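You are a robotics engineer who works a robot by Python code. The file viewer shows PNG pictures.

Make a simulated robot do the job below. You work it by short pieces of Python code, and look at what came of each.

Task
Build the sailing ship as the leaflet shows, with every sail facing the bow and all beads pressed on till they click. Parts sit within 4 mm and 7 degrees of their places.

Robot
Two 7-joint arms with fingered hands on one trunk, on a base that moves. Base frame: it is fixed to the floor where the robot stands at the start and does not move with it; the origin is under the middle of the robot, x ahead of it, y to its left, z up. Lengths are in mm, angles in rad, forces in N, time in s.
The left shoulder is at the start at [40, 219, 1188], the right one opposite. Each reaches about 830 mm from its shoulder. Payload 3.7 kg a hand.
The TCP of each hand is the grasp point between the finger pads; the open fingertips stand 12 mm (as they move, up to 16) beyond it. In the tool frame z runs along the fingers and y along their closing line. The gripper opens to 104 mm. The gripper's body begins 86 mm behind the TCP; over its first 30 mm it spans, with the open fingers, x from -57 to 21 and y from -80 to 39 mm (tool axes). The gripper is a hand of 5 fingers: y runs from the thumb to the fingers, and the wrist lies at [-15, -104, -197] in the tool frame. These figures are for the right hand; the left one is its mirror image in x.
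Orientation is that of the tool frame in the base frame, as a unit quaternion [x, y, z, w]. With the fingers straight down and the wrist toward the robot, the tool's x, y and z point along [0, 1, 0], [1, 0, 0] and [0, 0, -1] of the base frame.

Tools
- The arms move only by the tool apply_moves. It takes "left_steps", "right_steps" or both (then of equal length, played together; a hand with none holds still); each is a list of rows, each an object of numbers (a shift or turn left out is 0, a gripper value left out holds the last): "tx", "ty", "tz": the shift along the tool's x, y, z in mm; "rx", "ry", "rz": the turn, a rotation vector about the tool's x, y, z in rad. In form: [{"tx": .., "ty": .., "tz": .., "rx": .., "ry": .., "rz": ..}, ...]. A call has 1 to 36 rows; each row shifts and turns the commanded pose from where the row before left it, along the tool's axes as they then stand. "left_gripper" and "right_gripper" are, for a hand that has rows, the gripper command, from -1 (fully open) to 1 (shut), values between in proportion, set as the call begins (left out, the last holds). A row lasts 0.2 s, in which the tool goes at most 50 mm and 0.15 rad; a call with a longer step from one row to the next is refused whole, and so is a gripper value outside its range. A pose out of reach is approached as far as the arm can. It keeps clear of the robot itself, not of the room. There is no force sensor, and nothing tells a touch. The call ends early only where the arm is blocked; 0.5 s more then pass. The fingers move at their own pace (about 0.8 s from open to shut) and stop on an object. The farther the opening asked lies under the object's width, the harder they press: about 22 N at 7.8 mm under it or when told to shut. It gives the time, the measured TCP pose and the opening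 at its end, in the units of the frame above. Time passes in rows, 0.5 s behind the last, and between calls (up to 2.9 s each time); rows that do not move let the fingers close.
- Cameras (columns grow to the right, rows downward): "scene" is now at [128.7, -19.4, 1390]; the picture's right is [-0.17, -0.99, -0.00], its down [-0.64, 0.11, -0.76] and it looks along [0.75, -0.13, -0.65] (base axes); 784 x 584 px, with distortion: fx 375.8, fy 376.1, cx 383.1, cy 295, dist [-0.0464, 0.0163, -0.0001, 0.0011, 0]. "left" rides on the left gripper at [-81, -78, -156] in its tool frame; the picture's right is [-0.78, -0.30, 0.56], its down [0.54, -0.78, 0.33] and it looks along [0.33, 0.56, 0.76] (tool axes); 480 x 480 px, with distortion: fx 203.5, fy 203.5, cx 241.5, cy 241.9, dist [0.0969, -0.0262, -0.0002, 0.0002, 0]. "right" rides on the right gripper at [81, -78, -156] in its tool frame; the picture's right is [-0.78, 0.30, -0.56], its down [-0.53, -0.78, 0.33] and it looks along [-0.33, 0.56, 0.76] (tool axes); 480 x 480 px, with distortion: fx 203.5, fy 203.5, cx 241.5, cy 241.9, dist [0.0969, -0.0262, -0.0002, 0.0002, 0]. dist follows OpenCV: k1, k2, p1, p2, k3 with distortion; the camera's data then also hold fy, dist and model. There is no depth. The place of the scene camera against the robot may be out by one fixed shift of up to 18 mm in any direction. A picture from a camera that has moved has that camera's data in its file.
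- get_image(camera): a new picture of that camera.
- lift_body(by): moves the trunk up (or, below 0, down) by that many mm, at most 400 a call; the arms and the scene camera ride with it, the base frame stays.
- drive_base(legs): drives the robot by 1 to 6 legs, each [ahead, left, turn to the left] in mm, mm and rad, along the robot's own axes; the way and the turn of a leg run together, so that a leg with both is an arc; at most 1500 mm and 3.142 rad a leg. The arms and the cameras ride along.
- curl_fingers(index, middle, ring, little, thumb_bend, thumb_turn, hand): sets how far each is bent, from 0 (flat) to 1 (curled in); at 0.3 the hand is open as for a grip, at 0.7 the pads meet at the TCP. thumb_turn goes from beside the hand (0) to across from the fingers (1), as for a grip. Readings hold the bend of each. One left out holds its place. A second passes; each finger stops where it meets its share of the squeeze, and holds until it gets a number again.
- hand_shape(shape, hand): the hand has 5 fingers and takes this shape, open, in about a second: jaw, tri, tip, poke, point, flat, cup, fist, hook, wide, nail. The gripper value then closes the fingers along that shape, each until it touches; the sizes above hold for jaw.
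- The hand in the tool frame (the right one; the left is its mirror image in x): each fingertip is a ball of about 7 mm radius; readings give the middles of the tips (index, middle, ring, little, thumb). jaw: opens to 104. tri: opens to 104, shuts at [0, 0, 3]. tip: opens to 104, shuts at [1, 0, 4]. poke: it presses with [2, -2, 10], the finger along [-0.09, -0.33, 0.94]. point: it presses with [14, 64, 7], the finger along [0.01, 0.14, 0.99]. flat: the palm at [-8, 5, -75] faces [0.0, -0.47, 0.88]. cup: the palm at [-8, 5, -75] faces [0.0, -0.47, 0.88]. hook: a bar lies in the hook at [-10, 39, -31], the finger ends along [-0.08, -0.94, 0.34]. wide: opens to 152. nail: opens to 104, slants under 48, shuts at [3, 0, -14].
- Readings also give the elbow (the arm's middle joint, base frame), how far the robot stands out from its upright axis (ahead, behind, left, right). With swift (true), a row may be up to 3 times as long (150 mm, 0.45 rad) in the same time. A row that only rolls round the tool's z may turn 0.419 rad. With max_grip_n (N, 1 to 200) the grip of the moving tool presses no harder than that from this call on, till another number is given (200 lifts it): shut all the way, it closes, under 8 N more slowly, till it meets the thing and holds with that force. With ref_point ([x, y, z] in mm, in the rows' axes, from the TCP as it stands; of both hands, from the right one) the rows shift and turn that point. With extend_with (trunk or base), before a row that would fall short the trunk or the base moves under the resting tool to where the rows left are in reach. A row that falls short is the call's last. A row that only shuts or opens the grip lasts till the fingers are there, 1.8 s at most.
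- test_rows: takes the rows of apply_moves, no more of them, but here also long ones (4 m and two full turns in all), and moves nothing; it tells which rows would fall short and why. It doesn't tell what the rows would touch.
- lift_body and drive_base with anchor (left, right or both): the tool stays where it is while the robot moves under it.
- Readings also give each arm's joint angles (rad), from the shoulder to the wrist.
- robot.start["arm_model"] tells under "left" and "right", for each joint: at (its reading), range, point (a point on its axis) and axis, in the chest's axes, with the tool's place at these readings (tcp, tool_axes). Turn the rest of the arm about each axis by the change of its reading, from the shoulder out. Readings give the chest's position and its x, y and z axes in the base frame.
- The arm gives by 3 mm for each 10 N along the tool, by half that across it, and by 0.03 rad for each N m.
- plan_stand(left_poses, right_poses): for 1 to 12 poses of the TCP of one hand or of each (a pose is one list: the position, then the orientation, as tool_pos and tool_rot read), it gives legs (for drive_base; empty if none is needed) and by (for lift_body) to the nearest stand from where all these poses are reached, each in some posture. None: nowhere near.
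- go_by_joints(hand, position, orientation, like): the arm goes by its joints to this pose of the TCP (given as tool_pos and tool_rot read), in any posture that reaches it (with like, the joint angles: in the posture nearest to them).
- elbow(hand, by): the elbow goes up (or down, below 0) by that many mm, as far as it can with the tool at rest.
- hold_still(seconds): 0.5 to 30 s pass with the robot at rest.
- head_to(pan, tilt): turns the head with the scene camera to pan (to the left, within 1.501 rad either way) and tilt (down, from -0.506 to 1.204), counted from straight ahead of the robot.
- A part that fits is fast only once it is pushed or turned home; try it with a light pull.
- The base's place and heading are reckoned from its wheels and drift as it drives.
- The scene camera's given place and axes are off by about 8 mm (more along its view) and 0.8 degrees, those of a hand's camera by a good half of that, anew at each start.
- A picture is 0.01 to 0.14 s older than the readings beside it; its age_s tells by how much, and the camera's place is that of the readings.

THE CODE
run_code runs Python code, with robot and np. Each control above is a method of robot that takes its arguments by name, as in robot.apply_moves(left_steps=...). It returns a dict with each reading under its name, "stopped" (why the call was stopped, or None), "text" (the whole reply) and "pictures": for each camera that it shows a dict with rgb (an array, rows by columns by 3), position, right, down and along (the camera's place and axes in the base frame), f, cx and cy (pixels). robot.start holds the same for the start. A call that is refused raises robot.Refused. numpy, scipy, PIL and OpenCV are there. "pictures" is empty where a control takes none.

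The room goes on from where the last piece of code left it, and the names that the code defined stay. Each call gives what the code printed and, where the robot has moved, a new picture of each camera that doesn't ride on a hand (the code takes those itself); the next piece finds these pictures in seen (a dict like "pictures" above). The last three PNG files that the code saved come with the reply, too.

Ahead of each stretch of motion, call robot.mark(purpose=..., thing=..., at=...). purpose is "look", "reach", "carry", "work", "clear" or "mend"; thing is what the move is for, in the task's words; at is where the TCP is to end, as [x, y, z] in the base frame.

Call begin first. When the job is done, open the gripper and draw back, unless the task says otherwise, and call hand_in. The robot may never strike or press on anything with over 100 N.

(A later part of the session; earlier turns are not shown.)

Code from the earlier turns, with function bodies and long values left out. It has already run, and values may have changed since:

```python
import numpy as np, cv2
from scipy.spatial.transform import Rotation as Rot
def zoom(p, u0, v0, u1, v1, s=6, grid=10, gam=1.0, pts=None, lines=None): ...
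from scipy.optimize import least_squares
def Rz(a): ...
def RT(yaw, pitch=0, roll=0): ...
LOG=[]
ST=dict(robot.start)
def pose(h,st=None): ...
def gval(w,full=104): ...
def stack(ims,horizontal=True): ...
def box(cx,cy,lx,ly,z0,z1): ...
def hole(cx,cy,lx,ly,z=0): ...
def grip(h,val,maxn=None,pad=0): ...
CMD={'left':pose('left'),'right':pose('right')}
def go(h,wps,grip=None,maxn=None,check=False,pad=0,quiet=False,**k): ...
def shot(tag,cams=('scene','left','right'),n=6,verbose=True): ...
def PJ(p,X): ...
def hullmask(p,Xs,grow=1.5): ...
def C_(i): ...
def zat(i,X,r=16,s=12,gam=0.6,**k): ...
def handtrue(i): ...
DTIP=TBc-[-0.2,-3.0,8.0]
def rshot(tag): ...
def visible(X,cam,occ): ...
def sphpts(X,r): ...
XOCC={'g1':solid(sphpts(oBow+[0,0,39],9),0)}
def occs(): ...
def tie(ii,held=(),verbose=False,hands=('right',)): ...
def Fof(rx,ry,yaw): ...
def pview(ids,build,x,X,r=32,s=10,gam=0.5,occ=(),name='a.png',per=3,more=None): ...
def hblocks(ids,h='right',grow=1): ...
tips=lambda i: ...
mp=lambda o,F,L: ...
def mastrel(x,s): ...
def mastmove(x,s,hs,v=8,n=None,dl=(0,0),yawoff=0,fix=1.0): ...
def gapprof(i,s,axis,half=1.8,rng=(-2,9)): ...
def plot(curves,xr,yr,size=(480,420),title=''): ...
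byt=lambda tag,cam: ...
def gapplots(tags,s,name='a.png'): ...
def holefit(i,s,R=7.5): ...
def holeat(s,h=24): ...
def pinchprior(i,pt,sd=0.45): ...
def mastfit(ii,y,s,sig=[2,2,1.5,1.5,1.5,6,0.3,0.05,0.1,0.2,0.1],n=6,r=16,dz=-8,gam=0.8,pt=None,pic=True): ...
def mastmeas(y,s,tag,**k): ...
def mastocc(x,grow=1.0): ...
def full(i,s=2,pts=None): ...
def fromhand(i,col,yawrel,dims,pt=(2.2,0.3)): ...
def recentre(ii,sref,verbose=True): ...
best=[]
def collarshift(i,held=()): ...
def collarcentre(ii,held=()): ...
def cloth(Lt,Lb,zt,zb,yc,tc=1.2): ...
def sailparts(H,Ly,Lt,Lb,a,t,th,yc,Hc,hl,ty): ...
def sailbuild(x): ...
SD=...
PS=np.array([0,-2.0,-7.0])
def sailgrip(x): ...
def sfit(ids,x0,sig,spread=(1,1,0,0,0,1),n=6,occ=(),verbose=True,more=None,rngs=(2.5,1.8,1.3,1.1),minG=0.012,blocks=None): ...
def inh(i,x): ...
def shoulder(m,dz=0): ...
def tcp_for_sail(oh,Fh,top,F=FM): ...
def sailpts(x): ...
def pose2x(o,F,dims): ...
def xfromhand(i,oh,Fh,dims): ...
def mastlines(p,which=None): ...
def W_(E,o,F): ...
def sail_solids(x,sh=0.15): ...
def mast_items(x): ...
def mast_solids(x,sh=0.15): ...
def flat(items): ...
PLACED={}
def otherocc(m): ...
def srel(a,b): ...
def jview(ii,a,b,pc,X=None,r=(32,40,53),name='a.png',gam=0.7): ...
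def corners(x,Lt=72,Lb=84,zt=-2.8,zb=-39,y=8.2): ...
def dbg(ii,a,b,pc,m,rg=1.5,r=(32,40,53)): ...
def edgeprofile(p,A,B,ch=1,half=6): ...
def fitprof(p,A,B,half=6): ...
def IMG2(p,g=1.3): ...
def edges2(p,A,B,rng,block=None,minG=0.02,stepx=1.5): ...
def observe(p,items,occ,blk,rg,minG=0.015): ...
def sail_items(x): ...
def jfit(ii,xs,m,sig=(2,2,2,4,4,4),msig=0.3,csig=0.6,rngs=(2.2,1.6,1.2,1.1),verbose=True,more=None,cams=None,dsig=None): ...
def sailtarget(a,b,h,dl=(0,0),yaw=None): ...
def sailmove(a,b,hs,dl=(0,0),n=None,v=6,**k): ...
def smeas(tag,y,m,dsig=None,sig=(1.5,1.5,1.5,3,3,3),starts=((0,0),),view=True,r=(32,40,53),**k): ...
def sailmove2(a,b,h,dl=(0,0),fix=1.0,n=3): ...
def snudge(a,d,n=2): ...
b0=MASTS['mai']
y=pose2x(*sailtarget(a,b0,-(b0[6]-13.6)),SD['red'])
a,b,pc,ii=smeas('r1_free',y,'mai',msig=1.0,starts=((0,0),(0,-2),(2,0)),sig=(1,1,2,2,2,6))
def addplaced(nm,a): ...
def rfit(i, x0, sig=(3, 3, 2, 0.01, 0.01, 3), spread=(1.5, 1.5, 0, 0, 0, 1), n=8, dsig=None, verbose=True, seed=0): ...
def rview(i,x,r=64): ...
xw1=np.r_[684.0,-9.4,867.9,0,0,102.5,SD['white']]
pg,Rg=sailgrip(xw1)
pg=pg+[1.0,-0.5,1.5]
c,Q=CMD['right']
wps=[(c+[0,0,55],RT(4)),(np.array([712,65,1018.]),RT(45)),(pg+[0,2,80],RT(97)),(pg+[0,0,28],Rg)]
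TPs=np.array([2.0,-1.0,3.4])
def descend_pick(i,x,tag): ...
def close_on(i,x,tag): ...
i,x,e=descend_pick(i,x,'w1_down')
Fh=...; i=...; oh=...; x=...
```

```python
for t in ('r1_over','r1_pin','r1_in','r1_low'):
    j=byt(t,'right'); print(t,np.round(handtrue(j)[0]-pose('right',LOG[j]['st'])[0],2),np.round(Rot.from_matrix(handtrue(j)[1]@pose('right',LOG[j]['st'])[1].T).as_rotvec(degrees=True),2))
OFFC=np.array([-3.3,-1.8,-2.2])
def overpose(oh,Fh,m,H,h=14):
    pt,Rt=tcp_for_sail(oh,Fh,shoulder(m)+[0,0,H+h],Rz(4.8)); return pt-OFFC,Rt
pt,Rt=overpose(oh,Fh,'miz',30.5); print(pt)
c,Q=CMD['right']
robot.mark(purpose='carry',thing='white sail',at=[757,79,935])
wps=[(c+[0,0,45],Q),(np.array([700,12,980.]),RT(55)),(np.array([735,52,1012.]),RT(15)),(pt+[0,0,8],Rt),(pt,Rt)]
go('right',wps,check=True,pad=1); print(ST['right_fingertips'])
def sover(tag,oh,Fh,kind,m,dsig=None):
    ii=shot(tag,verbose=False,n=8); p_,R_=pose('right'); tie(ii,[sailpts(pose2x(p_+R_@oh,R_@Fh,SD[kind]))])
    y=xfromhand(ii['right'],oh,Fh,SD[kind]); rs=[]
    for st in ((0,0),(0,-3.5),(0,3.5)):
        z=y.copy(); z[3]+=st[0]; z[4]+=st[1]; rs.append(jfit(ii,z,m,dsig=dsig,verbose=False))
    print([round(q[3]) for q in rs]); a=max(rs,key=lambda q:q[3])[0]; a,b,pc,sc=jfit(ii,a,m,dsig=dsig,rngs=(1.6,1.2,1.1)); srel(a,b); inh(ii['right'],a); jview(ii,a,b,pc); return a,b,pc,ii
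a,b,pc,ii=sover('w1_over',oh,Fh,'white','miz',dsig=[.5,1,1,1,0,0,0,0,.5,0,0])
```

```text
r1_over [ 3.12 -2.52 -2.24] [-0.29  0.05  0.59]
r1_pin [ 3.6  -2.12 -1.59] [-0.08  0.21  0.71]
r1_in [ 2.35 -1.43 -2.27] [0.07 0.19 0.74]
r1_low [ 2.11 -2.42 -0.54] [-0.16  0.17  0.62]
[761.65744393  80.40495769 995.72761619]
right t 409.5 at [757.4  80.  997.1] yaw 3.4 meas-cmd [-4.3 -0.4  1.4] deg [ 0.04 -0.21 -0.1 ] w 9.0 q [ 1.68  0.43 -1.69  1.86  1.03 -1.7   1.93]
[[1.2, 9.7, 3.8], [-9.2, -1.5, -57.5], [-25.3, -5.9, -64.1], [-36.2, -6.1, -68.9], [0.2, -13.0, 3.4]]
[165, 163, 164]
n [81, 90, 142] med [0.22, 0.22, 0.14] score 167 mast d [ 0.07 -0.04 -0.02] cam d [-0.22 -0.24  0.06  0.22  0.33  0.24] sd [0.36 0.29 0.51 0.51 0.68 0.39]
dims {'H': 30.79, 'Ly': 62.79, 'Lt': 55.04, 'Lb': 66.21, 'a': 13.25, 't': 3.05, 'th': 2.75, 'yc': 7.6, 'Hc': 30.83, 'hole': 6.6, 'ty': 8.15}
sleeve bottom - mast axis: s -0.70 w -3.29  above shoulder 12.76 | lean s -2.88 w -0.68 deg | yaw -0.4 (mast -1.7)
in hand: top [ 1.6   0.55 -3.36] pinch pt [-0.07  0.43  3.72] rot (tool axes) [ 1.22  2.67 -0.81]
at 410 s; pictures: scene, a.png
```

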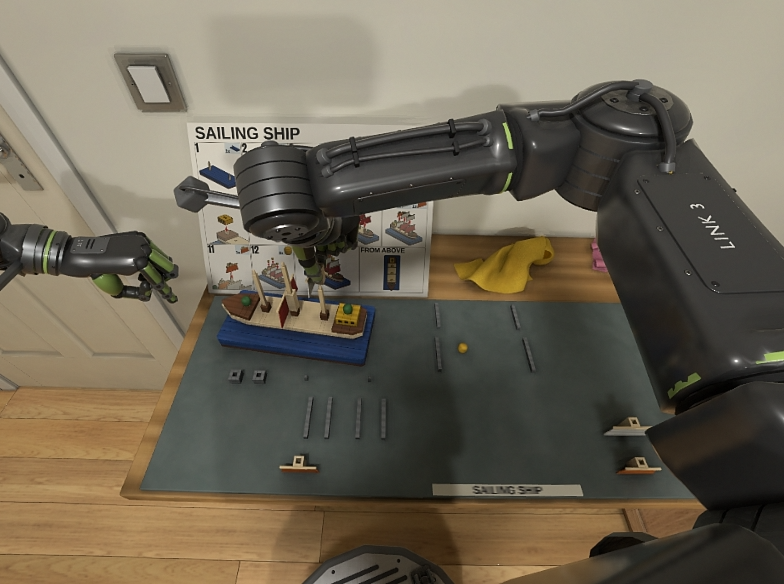

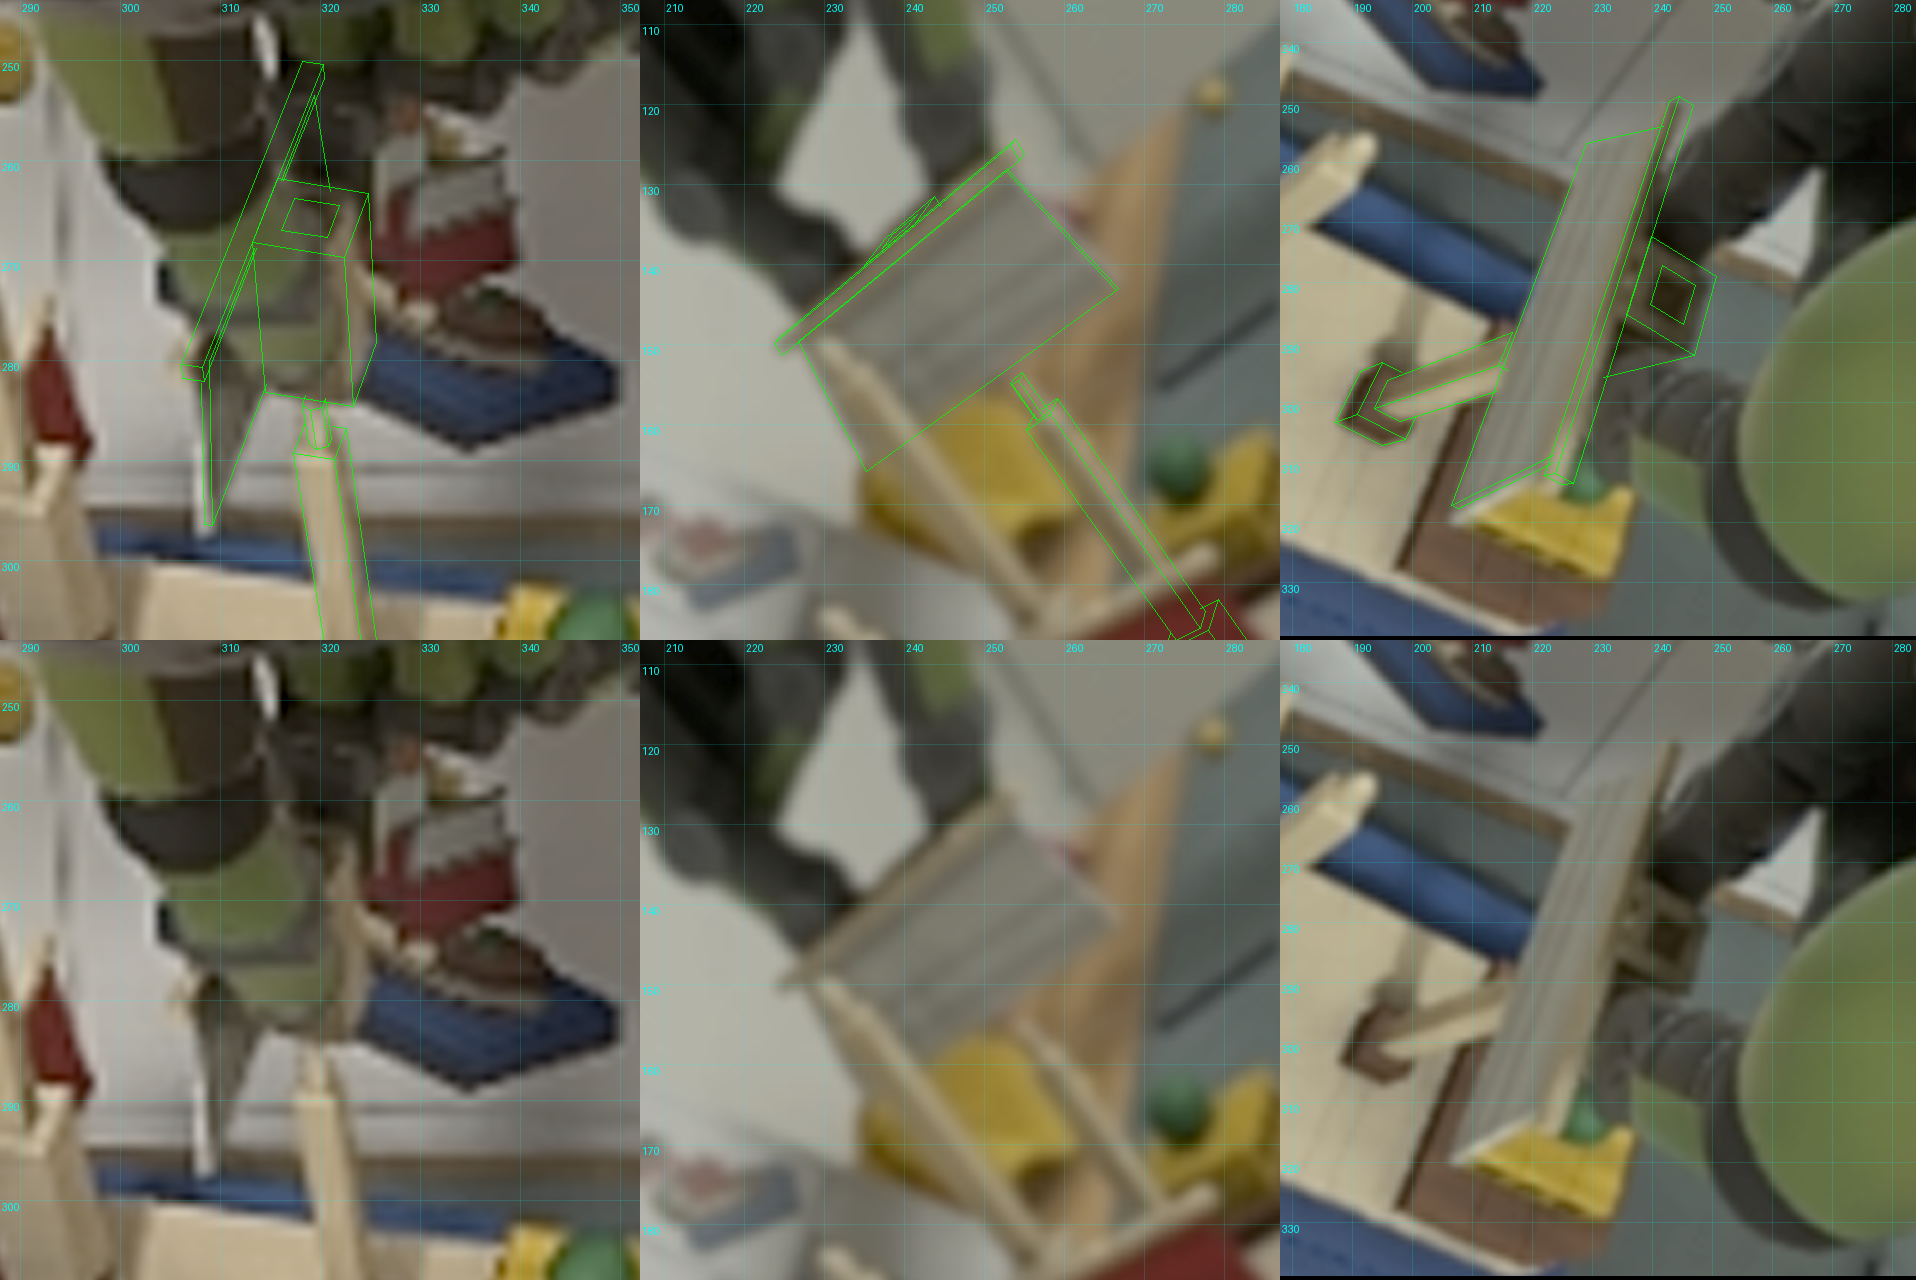

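```python
TC=2.0
def sailparts(H,Ly,Lt,Lb,a,t,th,yc,Hc,hl,ty):
    return [box(0,0,a,a,-H,0),box(0,ty,Ly,t,-th,0),cloth(Lt,Lb,-th,-Hc,yc,TC)],[hole(0,0,hl,hl,0.02)]
def pinchp(i,pp,sd=(0.5,0.3,1.0)):
    ph_,Rh=handtrue(i)
    return lambda a:(Rh.T@(a[:3]+Fof(*a[3:6])@PS-ph_)-pp)/np.array(sd)
# recheck red with the thicker cloth
for t in ('r1_pin3','r1_in'):
    jj={c:byt(t,c) for c in ('scene','left','right')}
    y=xfromhand(jj['right'],np.array([4.18,-1.38,-3.87]),Rot.from_rotvec([2.48,-0.07,-0.07],degrees=True).as_matrix()@RT(0).T,SD['red'])
    sv=dict(PLACED); PLACED.clear(); r=jfit(jj,y,'mai',dsig=[.3,1,1,1,0,0,0,.3,.3,0,.2],rngs=(1.4,1.1)); PLACED.update(sv); srel(*r[:2]); inh(jj['right'],r[0])
ig=byt('w1_grip','right'); xg_=rfit(ig,x,sig=(3,3,1.0,2,2,3),n=4); inh(ig,xg_)
X=a[:3]+[0,0,-12]
stack([zoom(C_(ig),195,240,265,330,s=10,gam=0.7),zoom(C_(ii['right']),195,240,265,330,s=10,gam=0.7)]).save('a.png')
```

```text
n [155, 200, 246] med [0.11, 0.15, 0.15] score 332 mast d [ 0.1   0.07 -0.02] cam d [ 0.3  -0.23  0.   -0.52  0.04  0.2 ] sd [0.27 0.26 0.29 0.41 0.23 0.19]
dims {'H': 37.96, 'Ly': 78.75, 'Lt': 69.47, 'Lb': 80.92, 'a': 13.25, 't': 3.05, 'th': 2.75, 'yc': 7.5, 'Hc': 37.91, 'hole': 6.6, 'ty': 8.14}
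sleeve bottom - mast axis: s -0.27 w -0.50  above shoulder 1.33 | lean s 0.60 w -2.31 deg | yaw -0.8 (mast -0.4)
in hand: top [ 4.3  -1.27 -3.95] pinch pt [ 2.25 -1.57  3.03] rot (tool axes) [ 2.48 -0.4  -0.05]
n [148, 195, 241] med [0.11, 0.16, 0.16] score 317 mast d [0.06 0.15 0.  ] cam d [ 0.18 -0.22  0.06 -0.54 -0.01  0.3 ] sd [0.27 0.26 0.3  0.42 0.24 0.2 ]
dims {'H': 38.01, 'Ly': 79.03, 'Lt': 69.4, 'Lb': 81.3, 'a': 13.25, 't': 3.05, 'th': 2.75, 'yc': 7.48, 'Hc': 37.88, 'hole': 6.6, 'ty': 8.16}
sleeve bottom - mast axis: s -0.45 w 0.06  above shoulder -4.36 | lean s 0.42 w -2.27 deg | yaw -0.8 (mast -0.4)
in hand: top [ 4.3  -1.31 -3.93] pinch pt [ 2.27 -1.63  3.06] rot (tool axes) [ 2.55 -0.25 -0.  ]
[68, 68, 54, 49] [682.69, -9.49, 870.24, -0.0, -1.52, 103.3] 
in hand: top [ 4.28 -1.64 -5.49] pinch pt [ 2.12 -1.66  1.46] rot (tool axes) [ 0.45 -1.27 -0.95]
at 410 s; pictures: a.png
```

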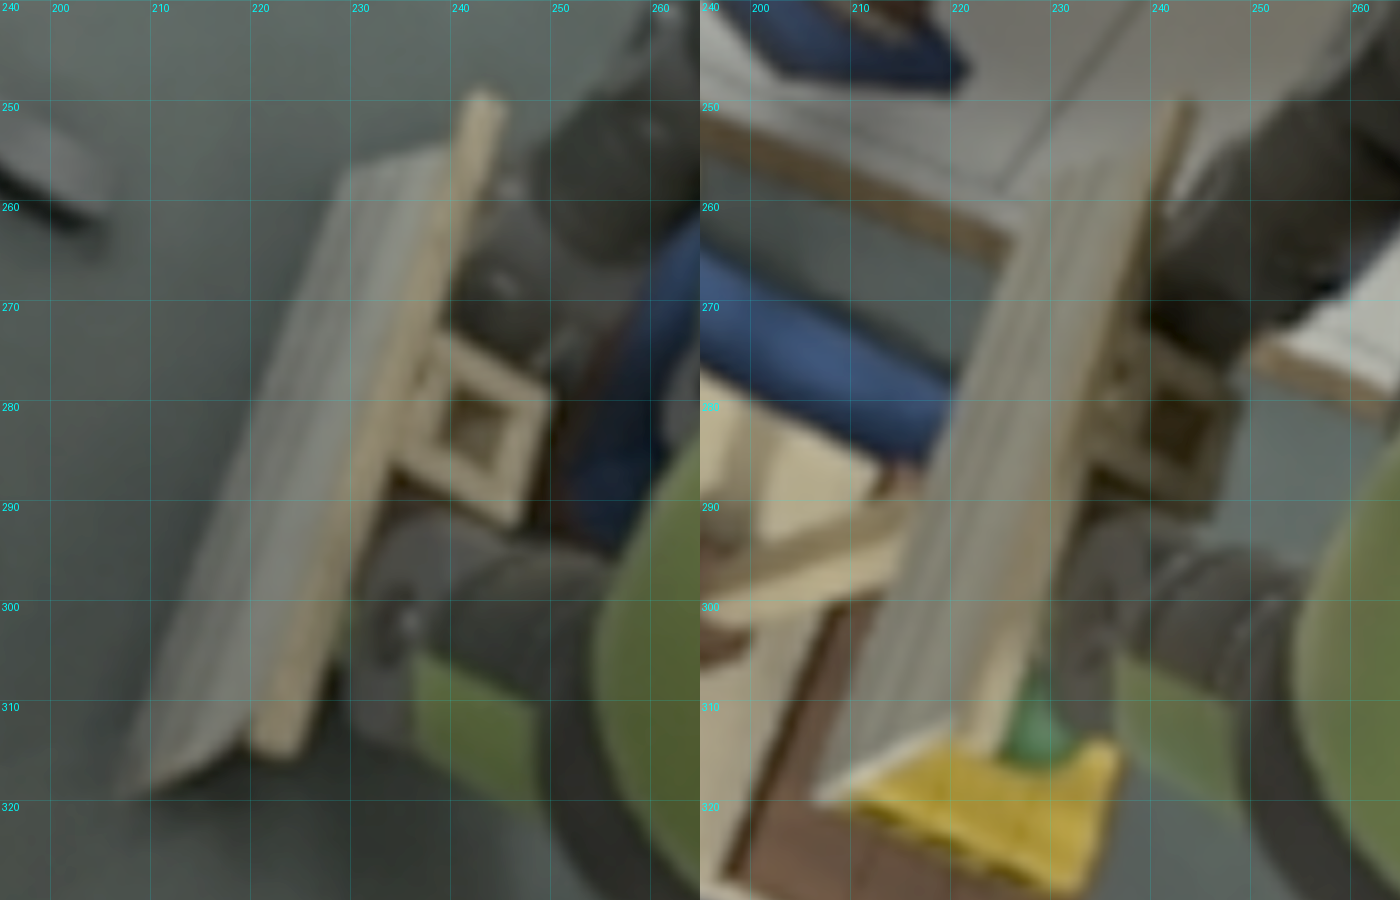

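```python
SD['red']=[38.0,78.8,69.5,81.2,13.25,3.05,2.75,7.5,38,6.6,8.15]; SD['white']=[30.5,63,54.3,66.2,13.25,3.05,2.75,7.5,30.5,6.6,8.15]; SD['orange']=[22.7,47,38.6,50.6,13.25,3.05,2.75,7.5,22.7,6.6,8.15]
oh,Fh=inh(ig,xg_)
def raytrack(i,oh,Fh,sd=(0.25,0.25,1.2),rsd=(3,3,2)):
    # prior: the sleeve's top stays on the same camera ray; depth is looser
    ph_,Rh=handtrue(i); cam=Rh.T@(C_(i)['position']-ph_); d=(oh-cam)/np.linalg.norm(oh-cam); e1=np.cross(d,[0,0,1]); e1/=np.linalg.norm(e1); e2=np.cross(d,e1); E=np.array([e1,e2,d])
    def m(a):
        o=Rh.T@(a[:3]-ph_); return np.r_[E@(o-oh)/np.array(sd),Rot.from_matrix(Rh.T@Fof(*a[3:6])@Fh.T).as_rotvec(degrees=True)/np.array(rsd)]
    return m
y=xfromhand(ii['right'],oh,Fh,SD['white'])
for st in ((0,0),(0,-2.5),(0,2.5),(2,0),(-2,0)):
    z=y.copy(); z[3]+=st[0]; z[4]+=st[1]; r=jfit(ii,z,'miz',more=raytrack(ii['right'],oh,Fh),rngs=(1.5,1.2,1.1,1.1),dsig=[.5,.5,.5,.5,0,0,0,0,.5,0,0]); srel(*r[:2]); inh(ii['right'],r[0])
    if st==(0,0) or r[3]>best[3]: best=r
jview(ii,*best[:3]); dbg(ii,*best[:3],'miz',rg=1.1)
```

```text
in hand: top [ 4.28 -1.64 -5.49] pinch pt [ 2.12 -1.66  1.46] rot (tool axes) [ 0.45 -1.27 -0.95]
n [86, 92, 157] med [0.2, 0.22, 0.23] score 162 mast d [ 0.11 -0.13 -0.  ] cam d [-0.23 -0.17 -0.08 -0.16  0.07  0.41] sd [0.27 0.24 0.4  0.44 0.65 0.37]
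dims {'H': 30.72, 'Ly': 62.98, 'Lt': 54.19, 'Lb': 65.93, 'a': 13.25, 't': 3.05, 'th': 2.75, 'yc': 7.5, 'Hc': 30.42, 'hole': 6.6, 'ty': 8.15}
sleeve bottom - mast axis: s -0.39 w -2.61  above shoulder 13.83 | lean s 0.61 w 0.33 deg | yaw 0.1 (mast -1.7)
in hand: top [ 3.72 -0.89 -4.42] pinch pt [ 1.62 -0.85  2.55] rot (tool axes) [ 0.07 -0.79 -1.35]
n [88, 91, 155] med [0.21, 0.22, 0.24] score 161 mast d [ 0.1  -0.13 -0.01] cam d [-0.24 -0.18 -0.05 -0.09  0.08  0.42] sd [0.27 0.24 0.41 0.43 0.68 0.37]
dims {'H': 30.74, 'Ly': 63.0, 'Lt': 54.15, 'Lb': 65.86, 'a': 13.25, 't': 3.05, 'th': 2.75, 'yc': 7.5, 'Hc': 30.47, 'hole': 6.6, 'ty': 8.15}
sleeve bottom - mast axis: s -0.39 w -2.76  above shoulder 13.91 | lean s 0.69 w 0.68 deg | yaw 0.2 (mast -1.7)
in hand: top [ 3.77 -0.93 -4.52] pinch pt [ 1.66 -0.85  2.45] rot (tool axes) [-0.27 -0.86 -1.44]
n [90, 93, 150] med [0.18, 0.3, 0.2] score 165 mast d [-0.01 -0.09 -0.  ] cam d [-0.31 -0.11  0.01 -0.26  0.2   0.14] sd [0.26 0.24 0.39 0.46 0.61 0.38]
dims {'H': 30.6, 'Ly': 63.06, 'Lt': 54.42, 'Lb': 66.62, 'a': 13.25, 't': 3.05, 'th': 2.75, 'yc': 7.5, 'Hc': 30.63, 'hole': 6.6, 'ty': 8.15}
sleeve bottom - mast axis: s -0.60 w -1.61  above shoulder 14.34 | lean s 0.67 w -0.56 deg | yaw 0.4 (mast -1.7)
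in hand: top [ 3.77 -1.32 -4.82] pinch pt [ 1.65 -1.39  2.14] rot (tool axes) [ 1.01 -0.98 -1.6 ]
n [88, 92, 155] med [0.2, 0.21, 0.23] score 162 mast d [ 0.1  -0.13 -0.01] cam d [-0.25 -0.19 -0.03 -0.09  0.08  0.42] sd [0.27 0.23 0.4  0.43 0.67 0.37]
dims {'H': 30.73, 'Ly': 63.0, 'Lt': 54.16, 'Lb': 65.89, 'a': 13.25, 't': 3.05, 'th': 2.75, 'yc': 7.5, 'Hc': 30.45, 'hole': 6.6, 'ty': 8.15}
sleeve bottom - mast axis: s -0.39 w -2.70  above shoulder 13.90 | lean s 0.65 w 0.53 deg | yaw 0.2 (mast -1.7)
in hand: top [ 3.75 -0.92 -4.5 ] pinch pt [ 1.65 -0.85  2.47] rot (tool axes) [-0.13 -0.83 -1.4 ]
n [89, 92, 150] med [0.18, 0.3, 0.21] score 162 mast d [-0.   -0.09 -0.  ] cam d [-0.29 -0.11  0.01 -0.27  0.18  0.15] sd [0.27 0.24 0.4  0.48 0.61 0.39]
dims {'H': 30.62, 'Ly': 63.05, 'Lt': 54.4, 'Lb': 66.58, 'a': 13.25, 't': 3.05, 'th': 2.75, 'yc': 7.5, 'Hc': 30.63, 'hole': 6.6, 'ty': 8.15}
sleeve bottom - mast axis: s -0.56 w -1.63  above shoulder 14.34 | lean s 0.67 w -0.49 deg | yaw 0.5 (mast -1.7)
in hand: top [ 3.78 -1.32 -4.84] pinch pt [ 1.66 -1.37  2.13] rot (tool axes) [ 0.94 -0.96 -1.74]
at 410 s; pictures: a.png, b.png
```

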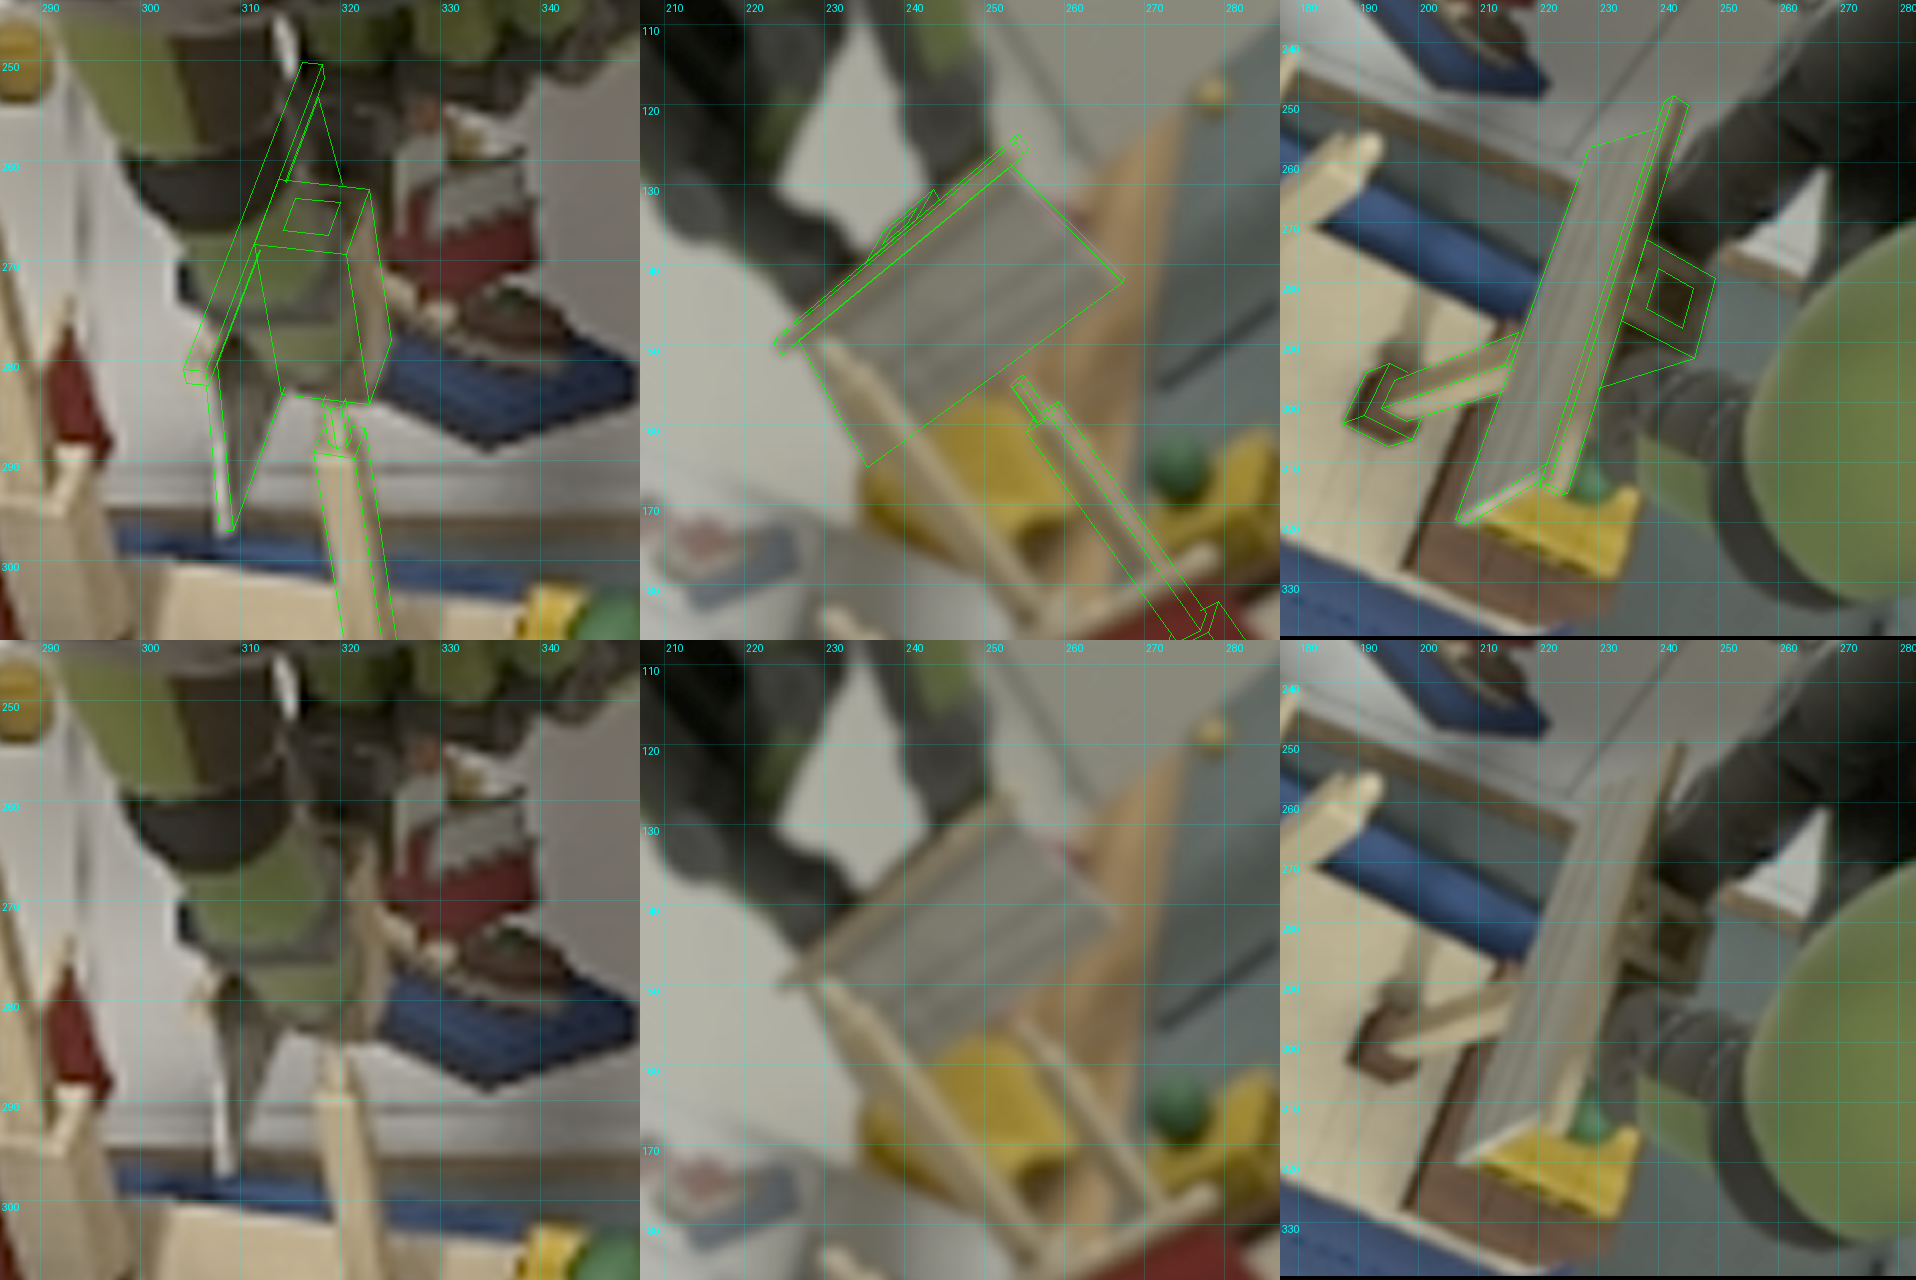

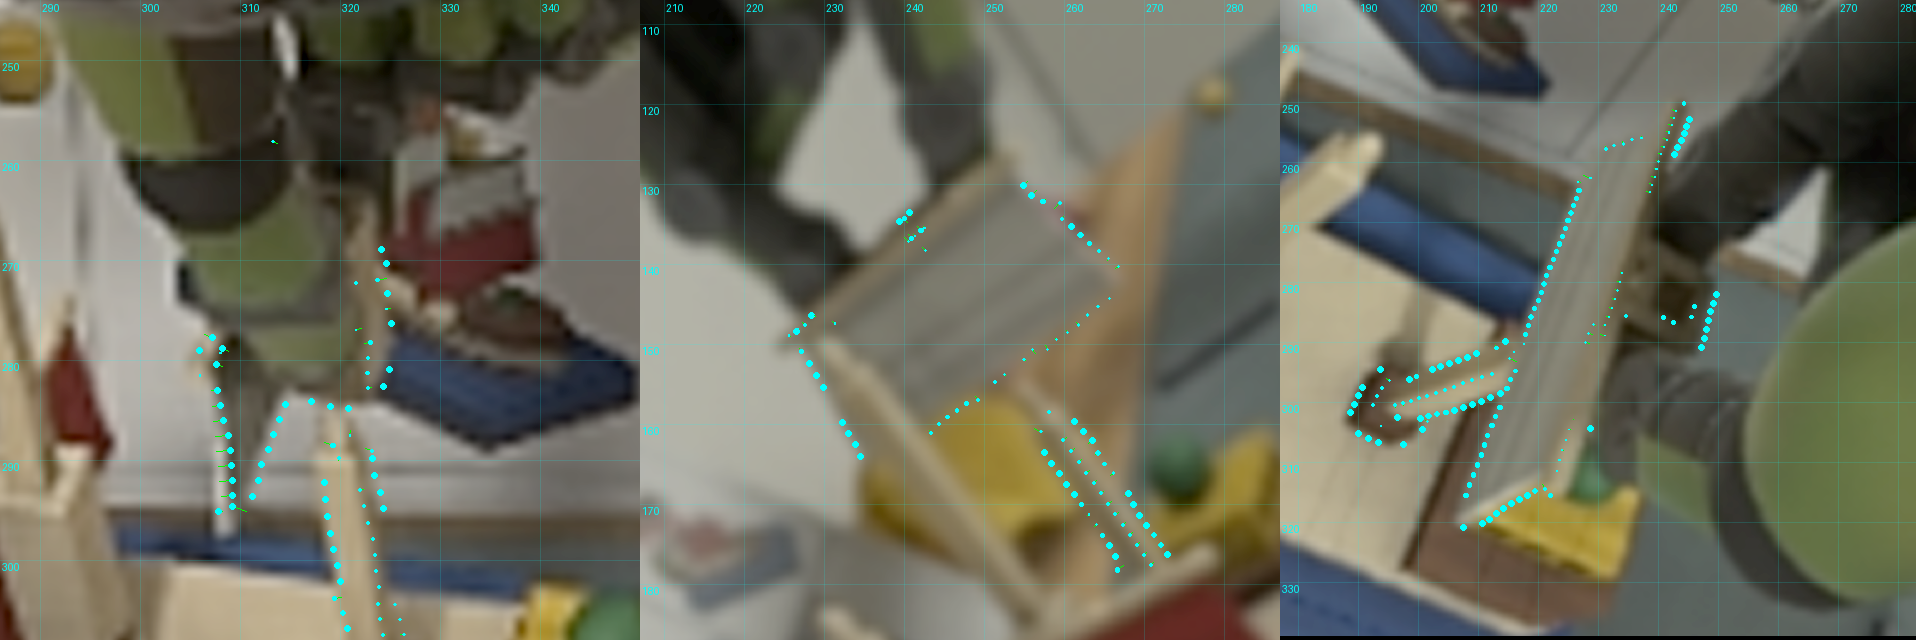

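```python
def sail_items(x):
    P,E,o,F=sailbuild(x); cl=[e for e in P[2] if not (e[0][2]>-x[12]-0.01 and e[1][2]>-x[12]-0.01)]
    return [(W_(P[0],o,F),0.6),(W_(P[1],o,F),0.25),(W_(cl,o,F),0.69),(W_(E[0],o,F),0.7)]
def observe(p,items,occ,blk,rg,minG=0.012):
    cam=np.array(p['position']); K=[];T=[];U=[];N=[];Wt=[]; j=-1
    for E,wi in items:
        for A,B,n1,n2 in E:
            j+=1; v=cam-(A+B)/2; dist=np.linalg.norm(v); v=v/dist; a,b=n1@v,n2@v
            if a<=0 and b<=0: continue
            w0=wi if (a>0 and b>0) else 1.0
            if wi==0.69 and a>0 and b>0:
                # inner edge of the cloth's thin side: only where that side shows at least a pixel wide
                ns=n1 if abs(n1@(E[0][2]))<0.5 else n2
                if TC*(ns@v)*p['f']/dist<1.0 or rg>1.3: continue
            X,u,nn,w=edges2(p,A,B,rg,blk,minG=minG)
            if len(X)==0: continue
            ok=visible(X,cam,occ)
            if not ok.any(): continue
            K+=[j]*int(ok.sum()); T.append((X[ok]-A)@(B-A)/((B-A)@(B-A))); U.append(u[ok]); N.append(nn[ok]); Wt.append(w[ok]*w0/max(1,ok.sum()/14)**0.35)
    if not K: return None
    return np.array(K),np.concatenate(T),np.vstack(U),np.vstack(N),np.concatenate(Wt)
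def fingermask(i,h='right',grow=1):
    p=C_(i); st=LOG[i]['st']; m=np.zeros(p['rgb'].shape[:2],bool)
    if LOG[i]['cam']=='left' and SAILMODE: return m
    ph_,Rh=(handtrue(i) if LOG[i]['cam']==h else pose(h,st))
    if LOG[i]['cam']!=h: ph_=ph_+[2.5,-2,-1.5]
    T=np.array(st[h+'_fingertips'],float)+DTIP
    for k,t in enumerate(T):
        if t[2]>-25:
            if SAILMODE and LOG[i]['cam']==h and k<4: continue
            root=t+[0,22*(1 if k<4 else -1),-40]
            m|=hullmask(p,np.vstack([sphpts(ph_+Rh@t,6.5 if SAILMODE else 8.5),sphpts(ph_+Rh@root,10 if SAILMODE else 11)]),grow)
    return m
SAILMODE=True
rs=[]
for st in ((0,0),(0,-2),(0,2),(1.5,0),(-1.5,0)):
    z=y.copy(); z[3]+=st[0]; z[4]+=st[1]; r=jfit(ii,z,'miz',more=raytrack(ii['right'],oh,Fh),rngs=(1.5,1.1,0.9,0.9),dsig=[.5,.5,.5,.5,0,0,0,0,.5,0,0]); srel(*r[:2]); inh(ii['right'],r[0]); rs.append(r)
best=max(rs,key=lambda r:r[3]); jview(ii,*best[:3]); dbg(ii,*best[:3],'miz',rg=0.9)
for t in ('r1_pin3','r1_in'):
    jj={c:byt(t,c) for c in ('scene','left','right')}
    y_=xfromhand(jj['right'],np.array([4.18,-1.38,-3.87]),Rot.from_rotvec([2.48,-0.07,-0.07],degrees=True).as_matrix()@RT(0).T,SD['red'])
    sv=dict(PLACED); PLACED.clear(); r=jfit(jj,y_,'mai',dsig=[.3,1,1,1,0,0,0,.3,.3,0,.2],rngs=(1.5,1.1,0.9)); PLACED.update(sv); srel(*r[:2]); inh(jj['right'],r[0])
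```

```text
n [95, 137, 191] med [0.16, 0.33, 0.2] score 206 mast d [ 0.04 -0.14  0.02] cam d [-0.28 -0.18  0.04 -0.3   0.13  0.25] sd [0.24 0.21 0.35 0.39 0.43 0.29]
dims {'H': 30.57, 'Ly': 62.99, 'Lt': 54.51, 'Lb': 66.67, 'a': 13.25, 't': 3.05, 'th': 2.75, 'yc': 7.5, 'Hc': 30.84, 'hole': 6.6, 'ty': 8.15}
sleeve bottom - mast axis: s -0.56 w -1.38  above shoulder 14.58 | lean s 1.16 w -1.19 deg | yaw 0.1 (mast -1.7)
in hand: top [ 3.97 -1.31 -5.05] pinch pt [ 1.79 -1.45  1.9 ] rot (tool axes) [ 1.59 -1.42 -1.25]
n [96, 122, 185] med [0.17, 0.27, 0.21] score 199 mast d [ 0.09 -0.14  0.  ] cam d [-0.25 -0.31  0.15 -0.08  0.08  0.34] sd [0.24 0.21 0.36 0.38 0.48 0.3 ]
dims {'H': 30.62, 'Ly': 63.0, 'Lt': 54.3, 'Lb': 66.18, 'a': 13.25, 't': 3.05, 'th': 2.75, 'yc': 7.5, 'Hc': 30.64, 'hole': 6.6, 'ty': 8.15}
sleeve bottom - mast axis: s -0.37 w -2.07  above shoulder 14.25 | lean s 0.78 w -0.32 deg | yaw -0.1 (mast -1.7)
in hand: top [ 3.86 -1.11 -4.75] pinch pt [ 1.74 -1.16  2.21] rot (tool axes) [ 0.71 -0.98 -1.06]
n [96, 136, 190] med [0.16, 0.33, 0.2] score 205 mast d [ 0.04 -0.14  0.02] cam d [-0.28 -0.17  0.04 -0.3   0.14  0.25] sd [0.24 0.21 0.35 0.39 0.43 0.29]
dims {'H': 30.57, 'Ly': 62.99, 'Lt': 54.51, 'Lb': 66.67, 'a': 13.25, 't': 3.05, 'th': 2.75, 'yc': 7.5, 'Hc': 30.84, 'hole': 6.6, 'ty': 8.15}
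sleeve bottom - mast axis: s -0.57 w -1.37  above shoulder 14.58 | lean s 1.16 w -1.23 deg | yaw 0.0 (mast -1.7)
in hand: top [ 3.96 -1.3  -5.04] pinch pt [ 1.79 -1.45  1.9 ] rot (tool axes) [ 1.63 -1.42 -1.24]
n [95, 134, 181] med [0.16, 0.3, 0.19] score 204 mast d [ 0.05 -0.14  0.01] cam d [-0.28 -0.22  0.06 -0.21  0.12  0.29] sd [0.24 0.21 0.36 0.39 0.44 0.29]
dims {'H': 30.57, 'Ly': 62.97, 'Lt': 54.41, 'Lb': 66.48, 'a': 13.25, 't': 3.05, 'th': 2.75, 'yc': 7.5, 'Hc': 30.74, 'hole': 6.6, 'ty': 8.15}
sleeve bottom - mast axis: s -0.49 w -1.62  above shoulder 14.44 | lean s 0.99 w -0.96 deg | yaw -0.0 (mast -1.7)
in hand: top [ 3.91 -1.21 -4.9 ] pinch pt [ 1.76 -1.33  2.05] rot (tool axes) [ 1.35 -1.23 -1.16]
n [95, 137, 191] med [0.16, 0.33, 0.21] score 206 mast d [ 0.04 -0.14  0.02] cam d [-0.28 -0.18  0.03 -0.3   0.14  0.25] sd [0.24 0.21 0.35 0.39 0.43 0.29]
dims {'H': 30.57, 'Ly': 62.99, 'Lt': 54.51, 'Lb': 66.67, 'a': 13.25, 't': 3.05, 'th': 2.75, 'yc': 7.5, 'Hc': 30.85, 'hole': 6.6, 'ty': 8.15}
sleeve bottom - mast axis: s -0.57 w -1.38  above shoulder 14.59 | lean s 1.18 w -1.20 deg | yaw 0.1 (mast -1.7)
in hand: top [ 3.97 -1.31 -5.05] pinch pt [ 1.8  -1.46  1.89] rot (tool axes) [ 1.59 -1.44 -1.25]
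n [162, 259, 260] med [0.11, 0.2, 0.15] score 365 mast d [ 0.1   0.06 -0.03] cam d [ 0.28 -0.24 -0.05 -0.56 -0.05  0.28] sd [0.26 0.26 0.28 0.41 0.23 0.19]
dims {'H': 37.98, 'Ly': 78.71, 'Lt': 69.49, 'Lb': 80.86, 'a': 13.25, 't': 3.05, 'th': 2.75, 'yc': 7.41, 'Hc': 37.95, 'hole': 6.6, 'ty': 8.18}
sleeve bottom - mast axis: s -0.18 w -0.57  above shoulder 1.39 | lean s 0.59 w -2.34 deg | yaw -0.8 (mast -0.4)
in hand: top [ 4.39 -1.22 -4.02] pinch pt [ 2.34 -1.52  2.96] rot (tool axes) [ 2.5  -0.39 -0.04]
n [148, 244, 249] med [0.11, 0.17, 0.14] score 351 mast d [ 0.04  0.14 -0.  ] cam d [ 0.14 -0.22 -0.01 -0.58 -0.1   0.33] sd [0.26 0.26 0.29 0.41 0.23 0.2 ]
dims {'H': 38.01, 'Ly': 79.03, 'Lt': 69.4, 'Lb': 81.14, 'a': 13.25, 't': 3.05, 'th': 2.75, 'yc': 7.39, 'Hc': 37.93, 'hole': 6.6, 'ty': 8.2}
sleeve bottom - mast axis: s -0.38 w 0.05  above shoulder -4.26 | lean s 0.43 w -2.30 deg | yaw -0.9 (mast -0.4)
in hand: top [ 4.44 -1.29 -4.03] pinch pt [ 2.41 -1.6   2.96] rot (tool axes) [ 2.57 -0.28  0.02]
at 410 s; pictures: a.png, b.png
```

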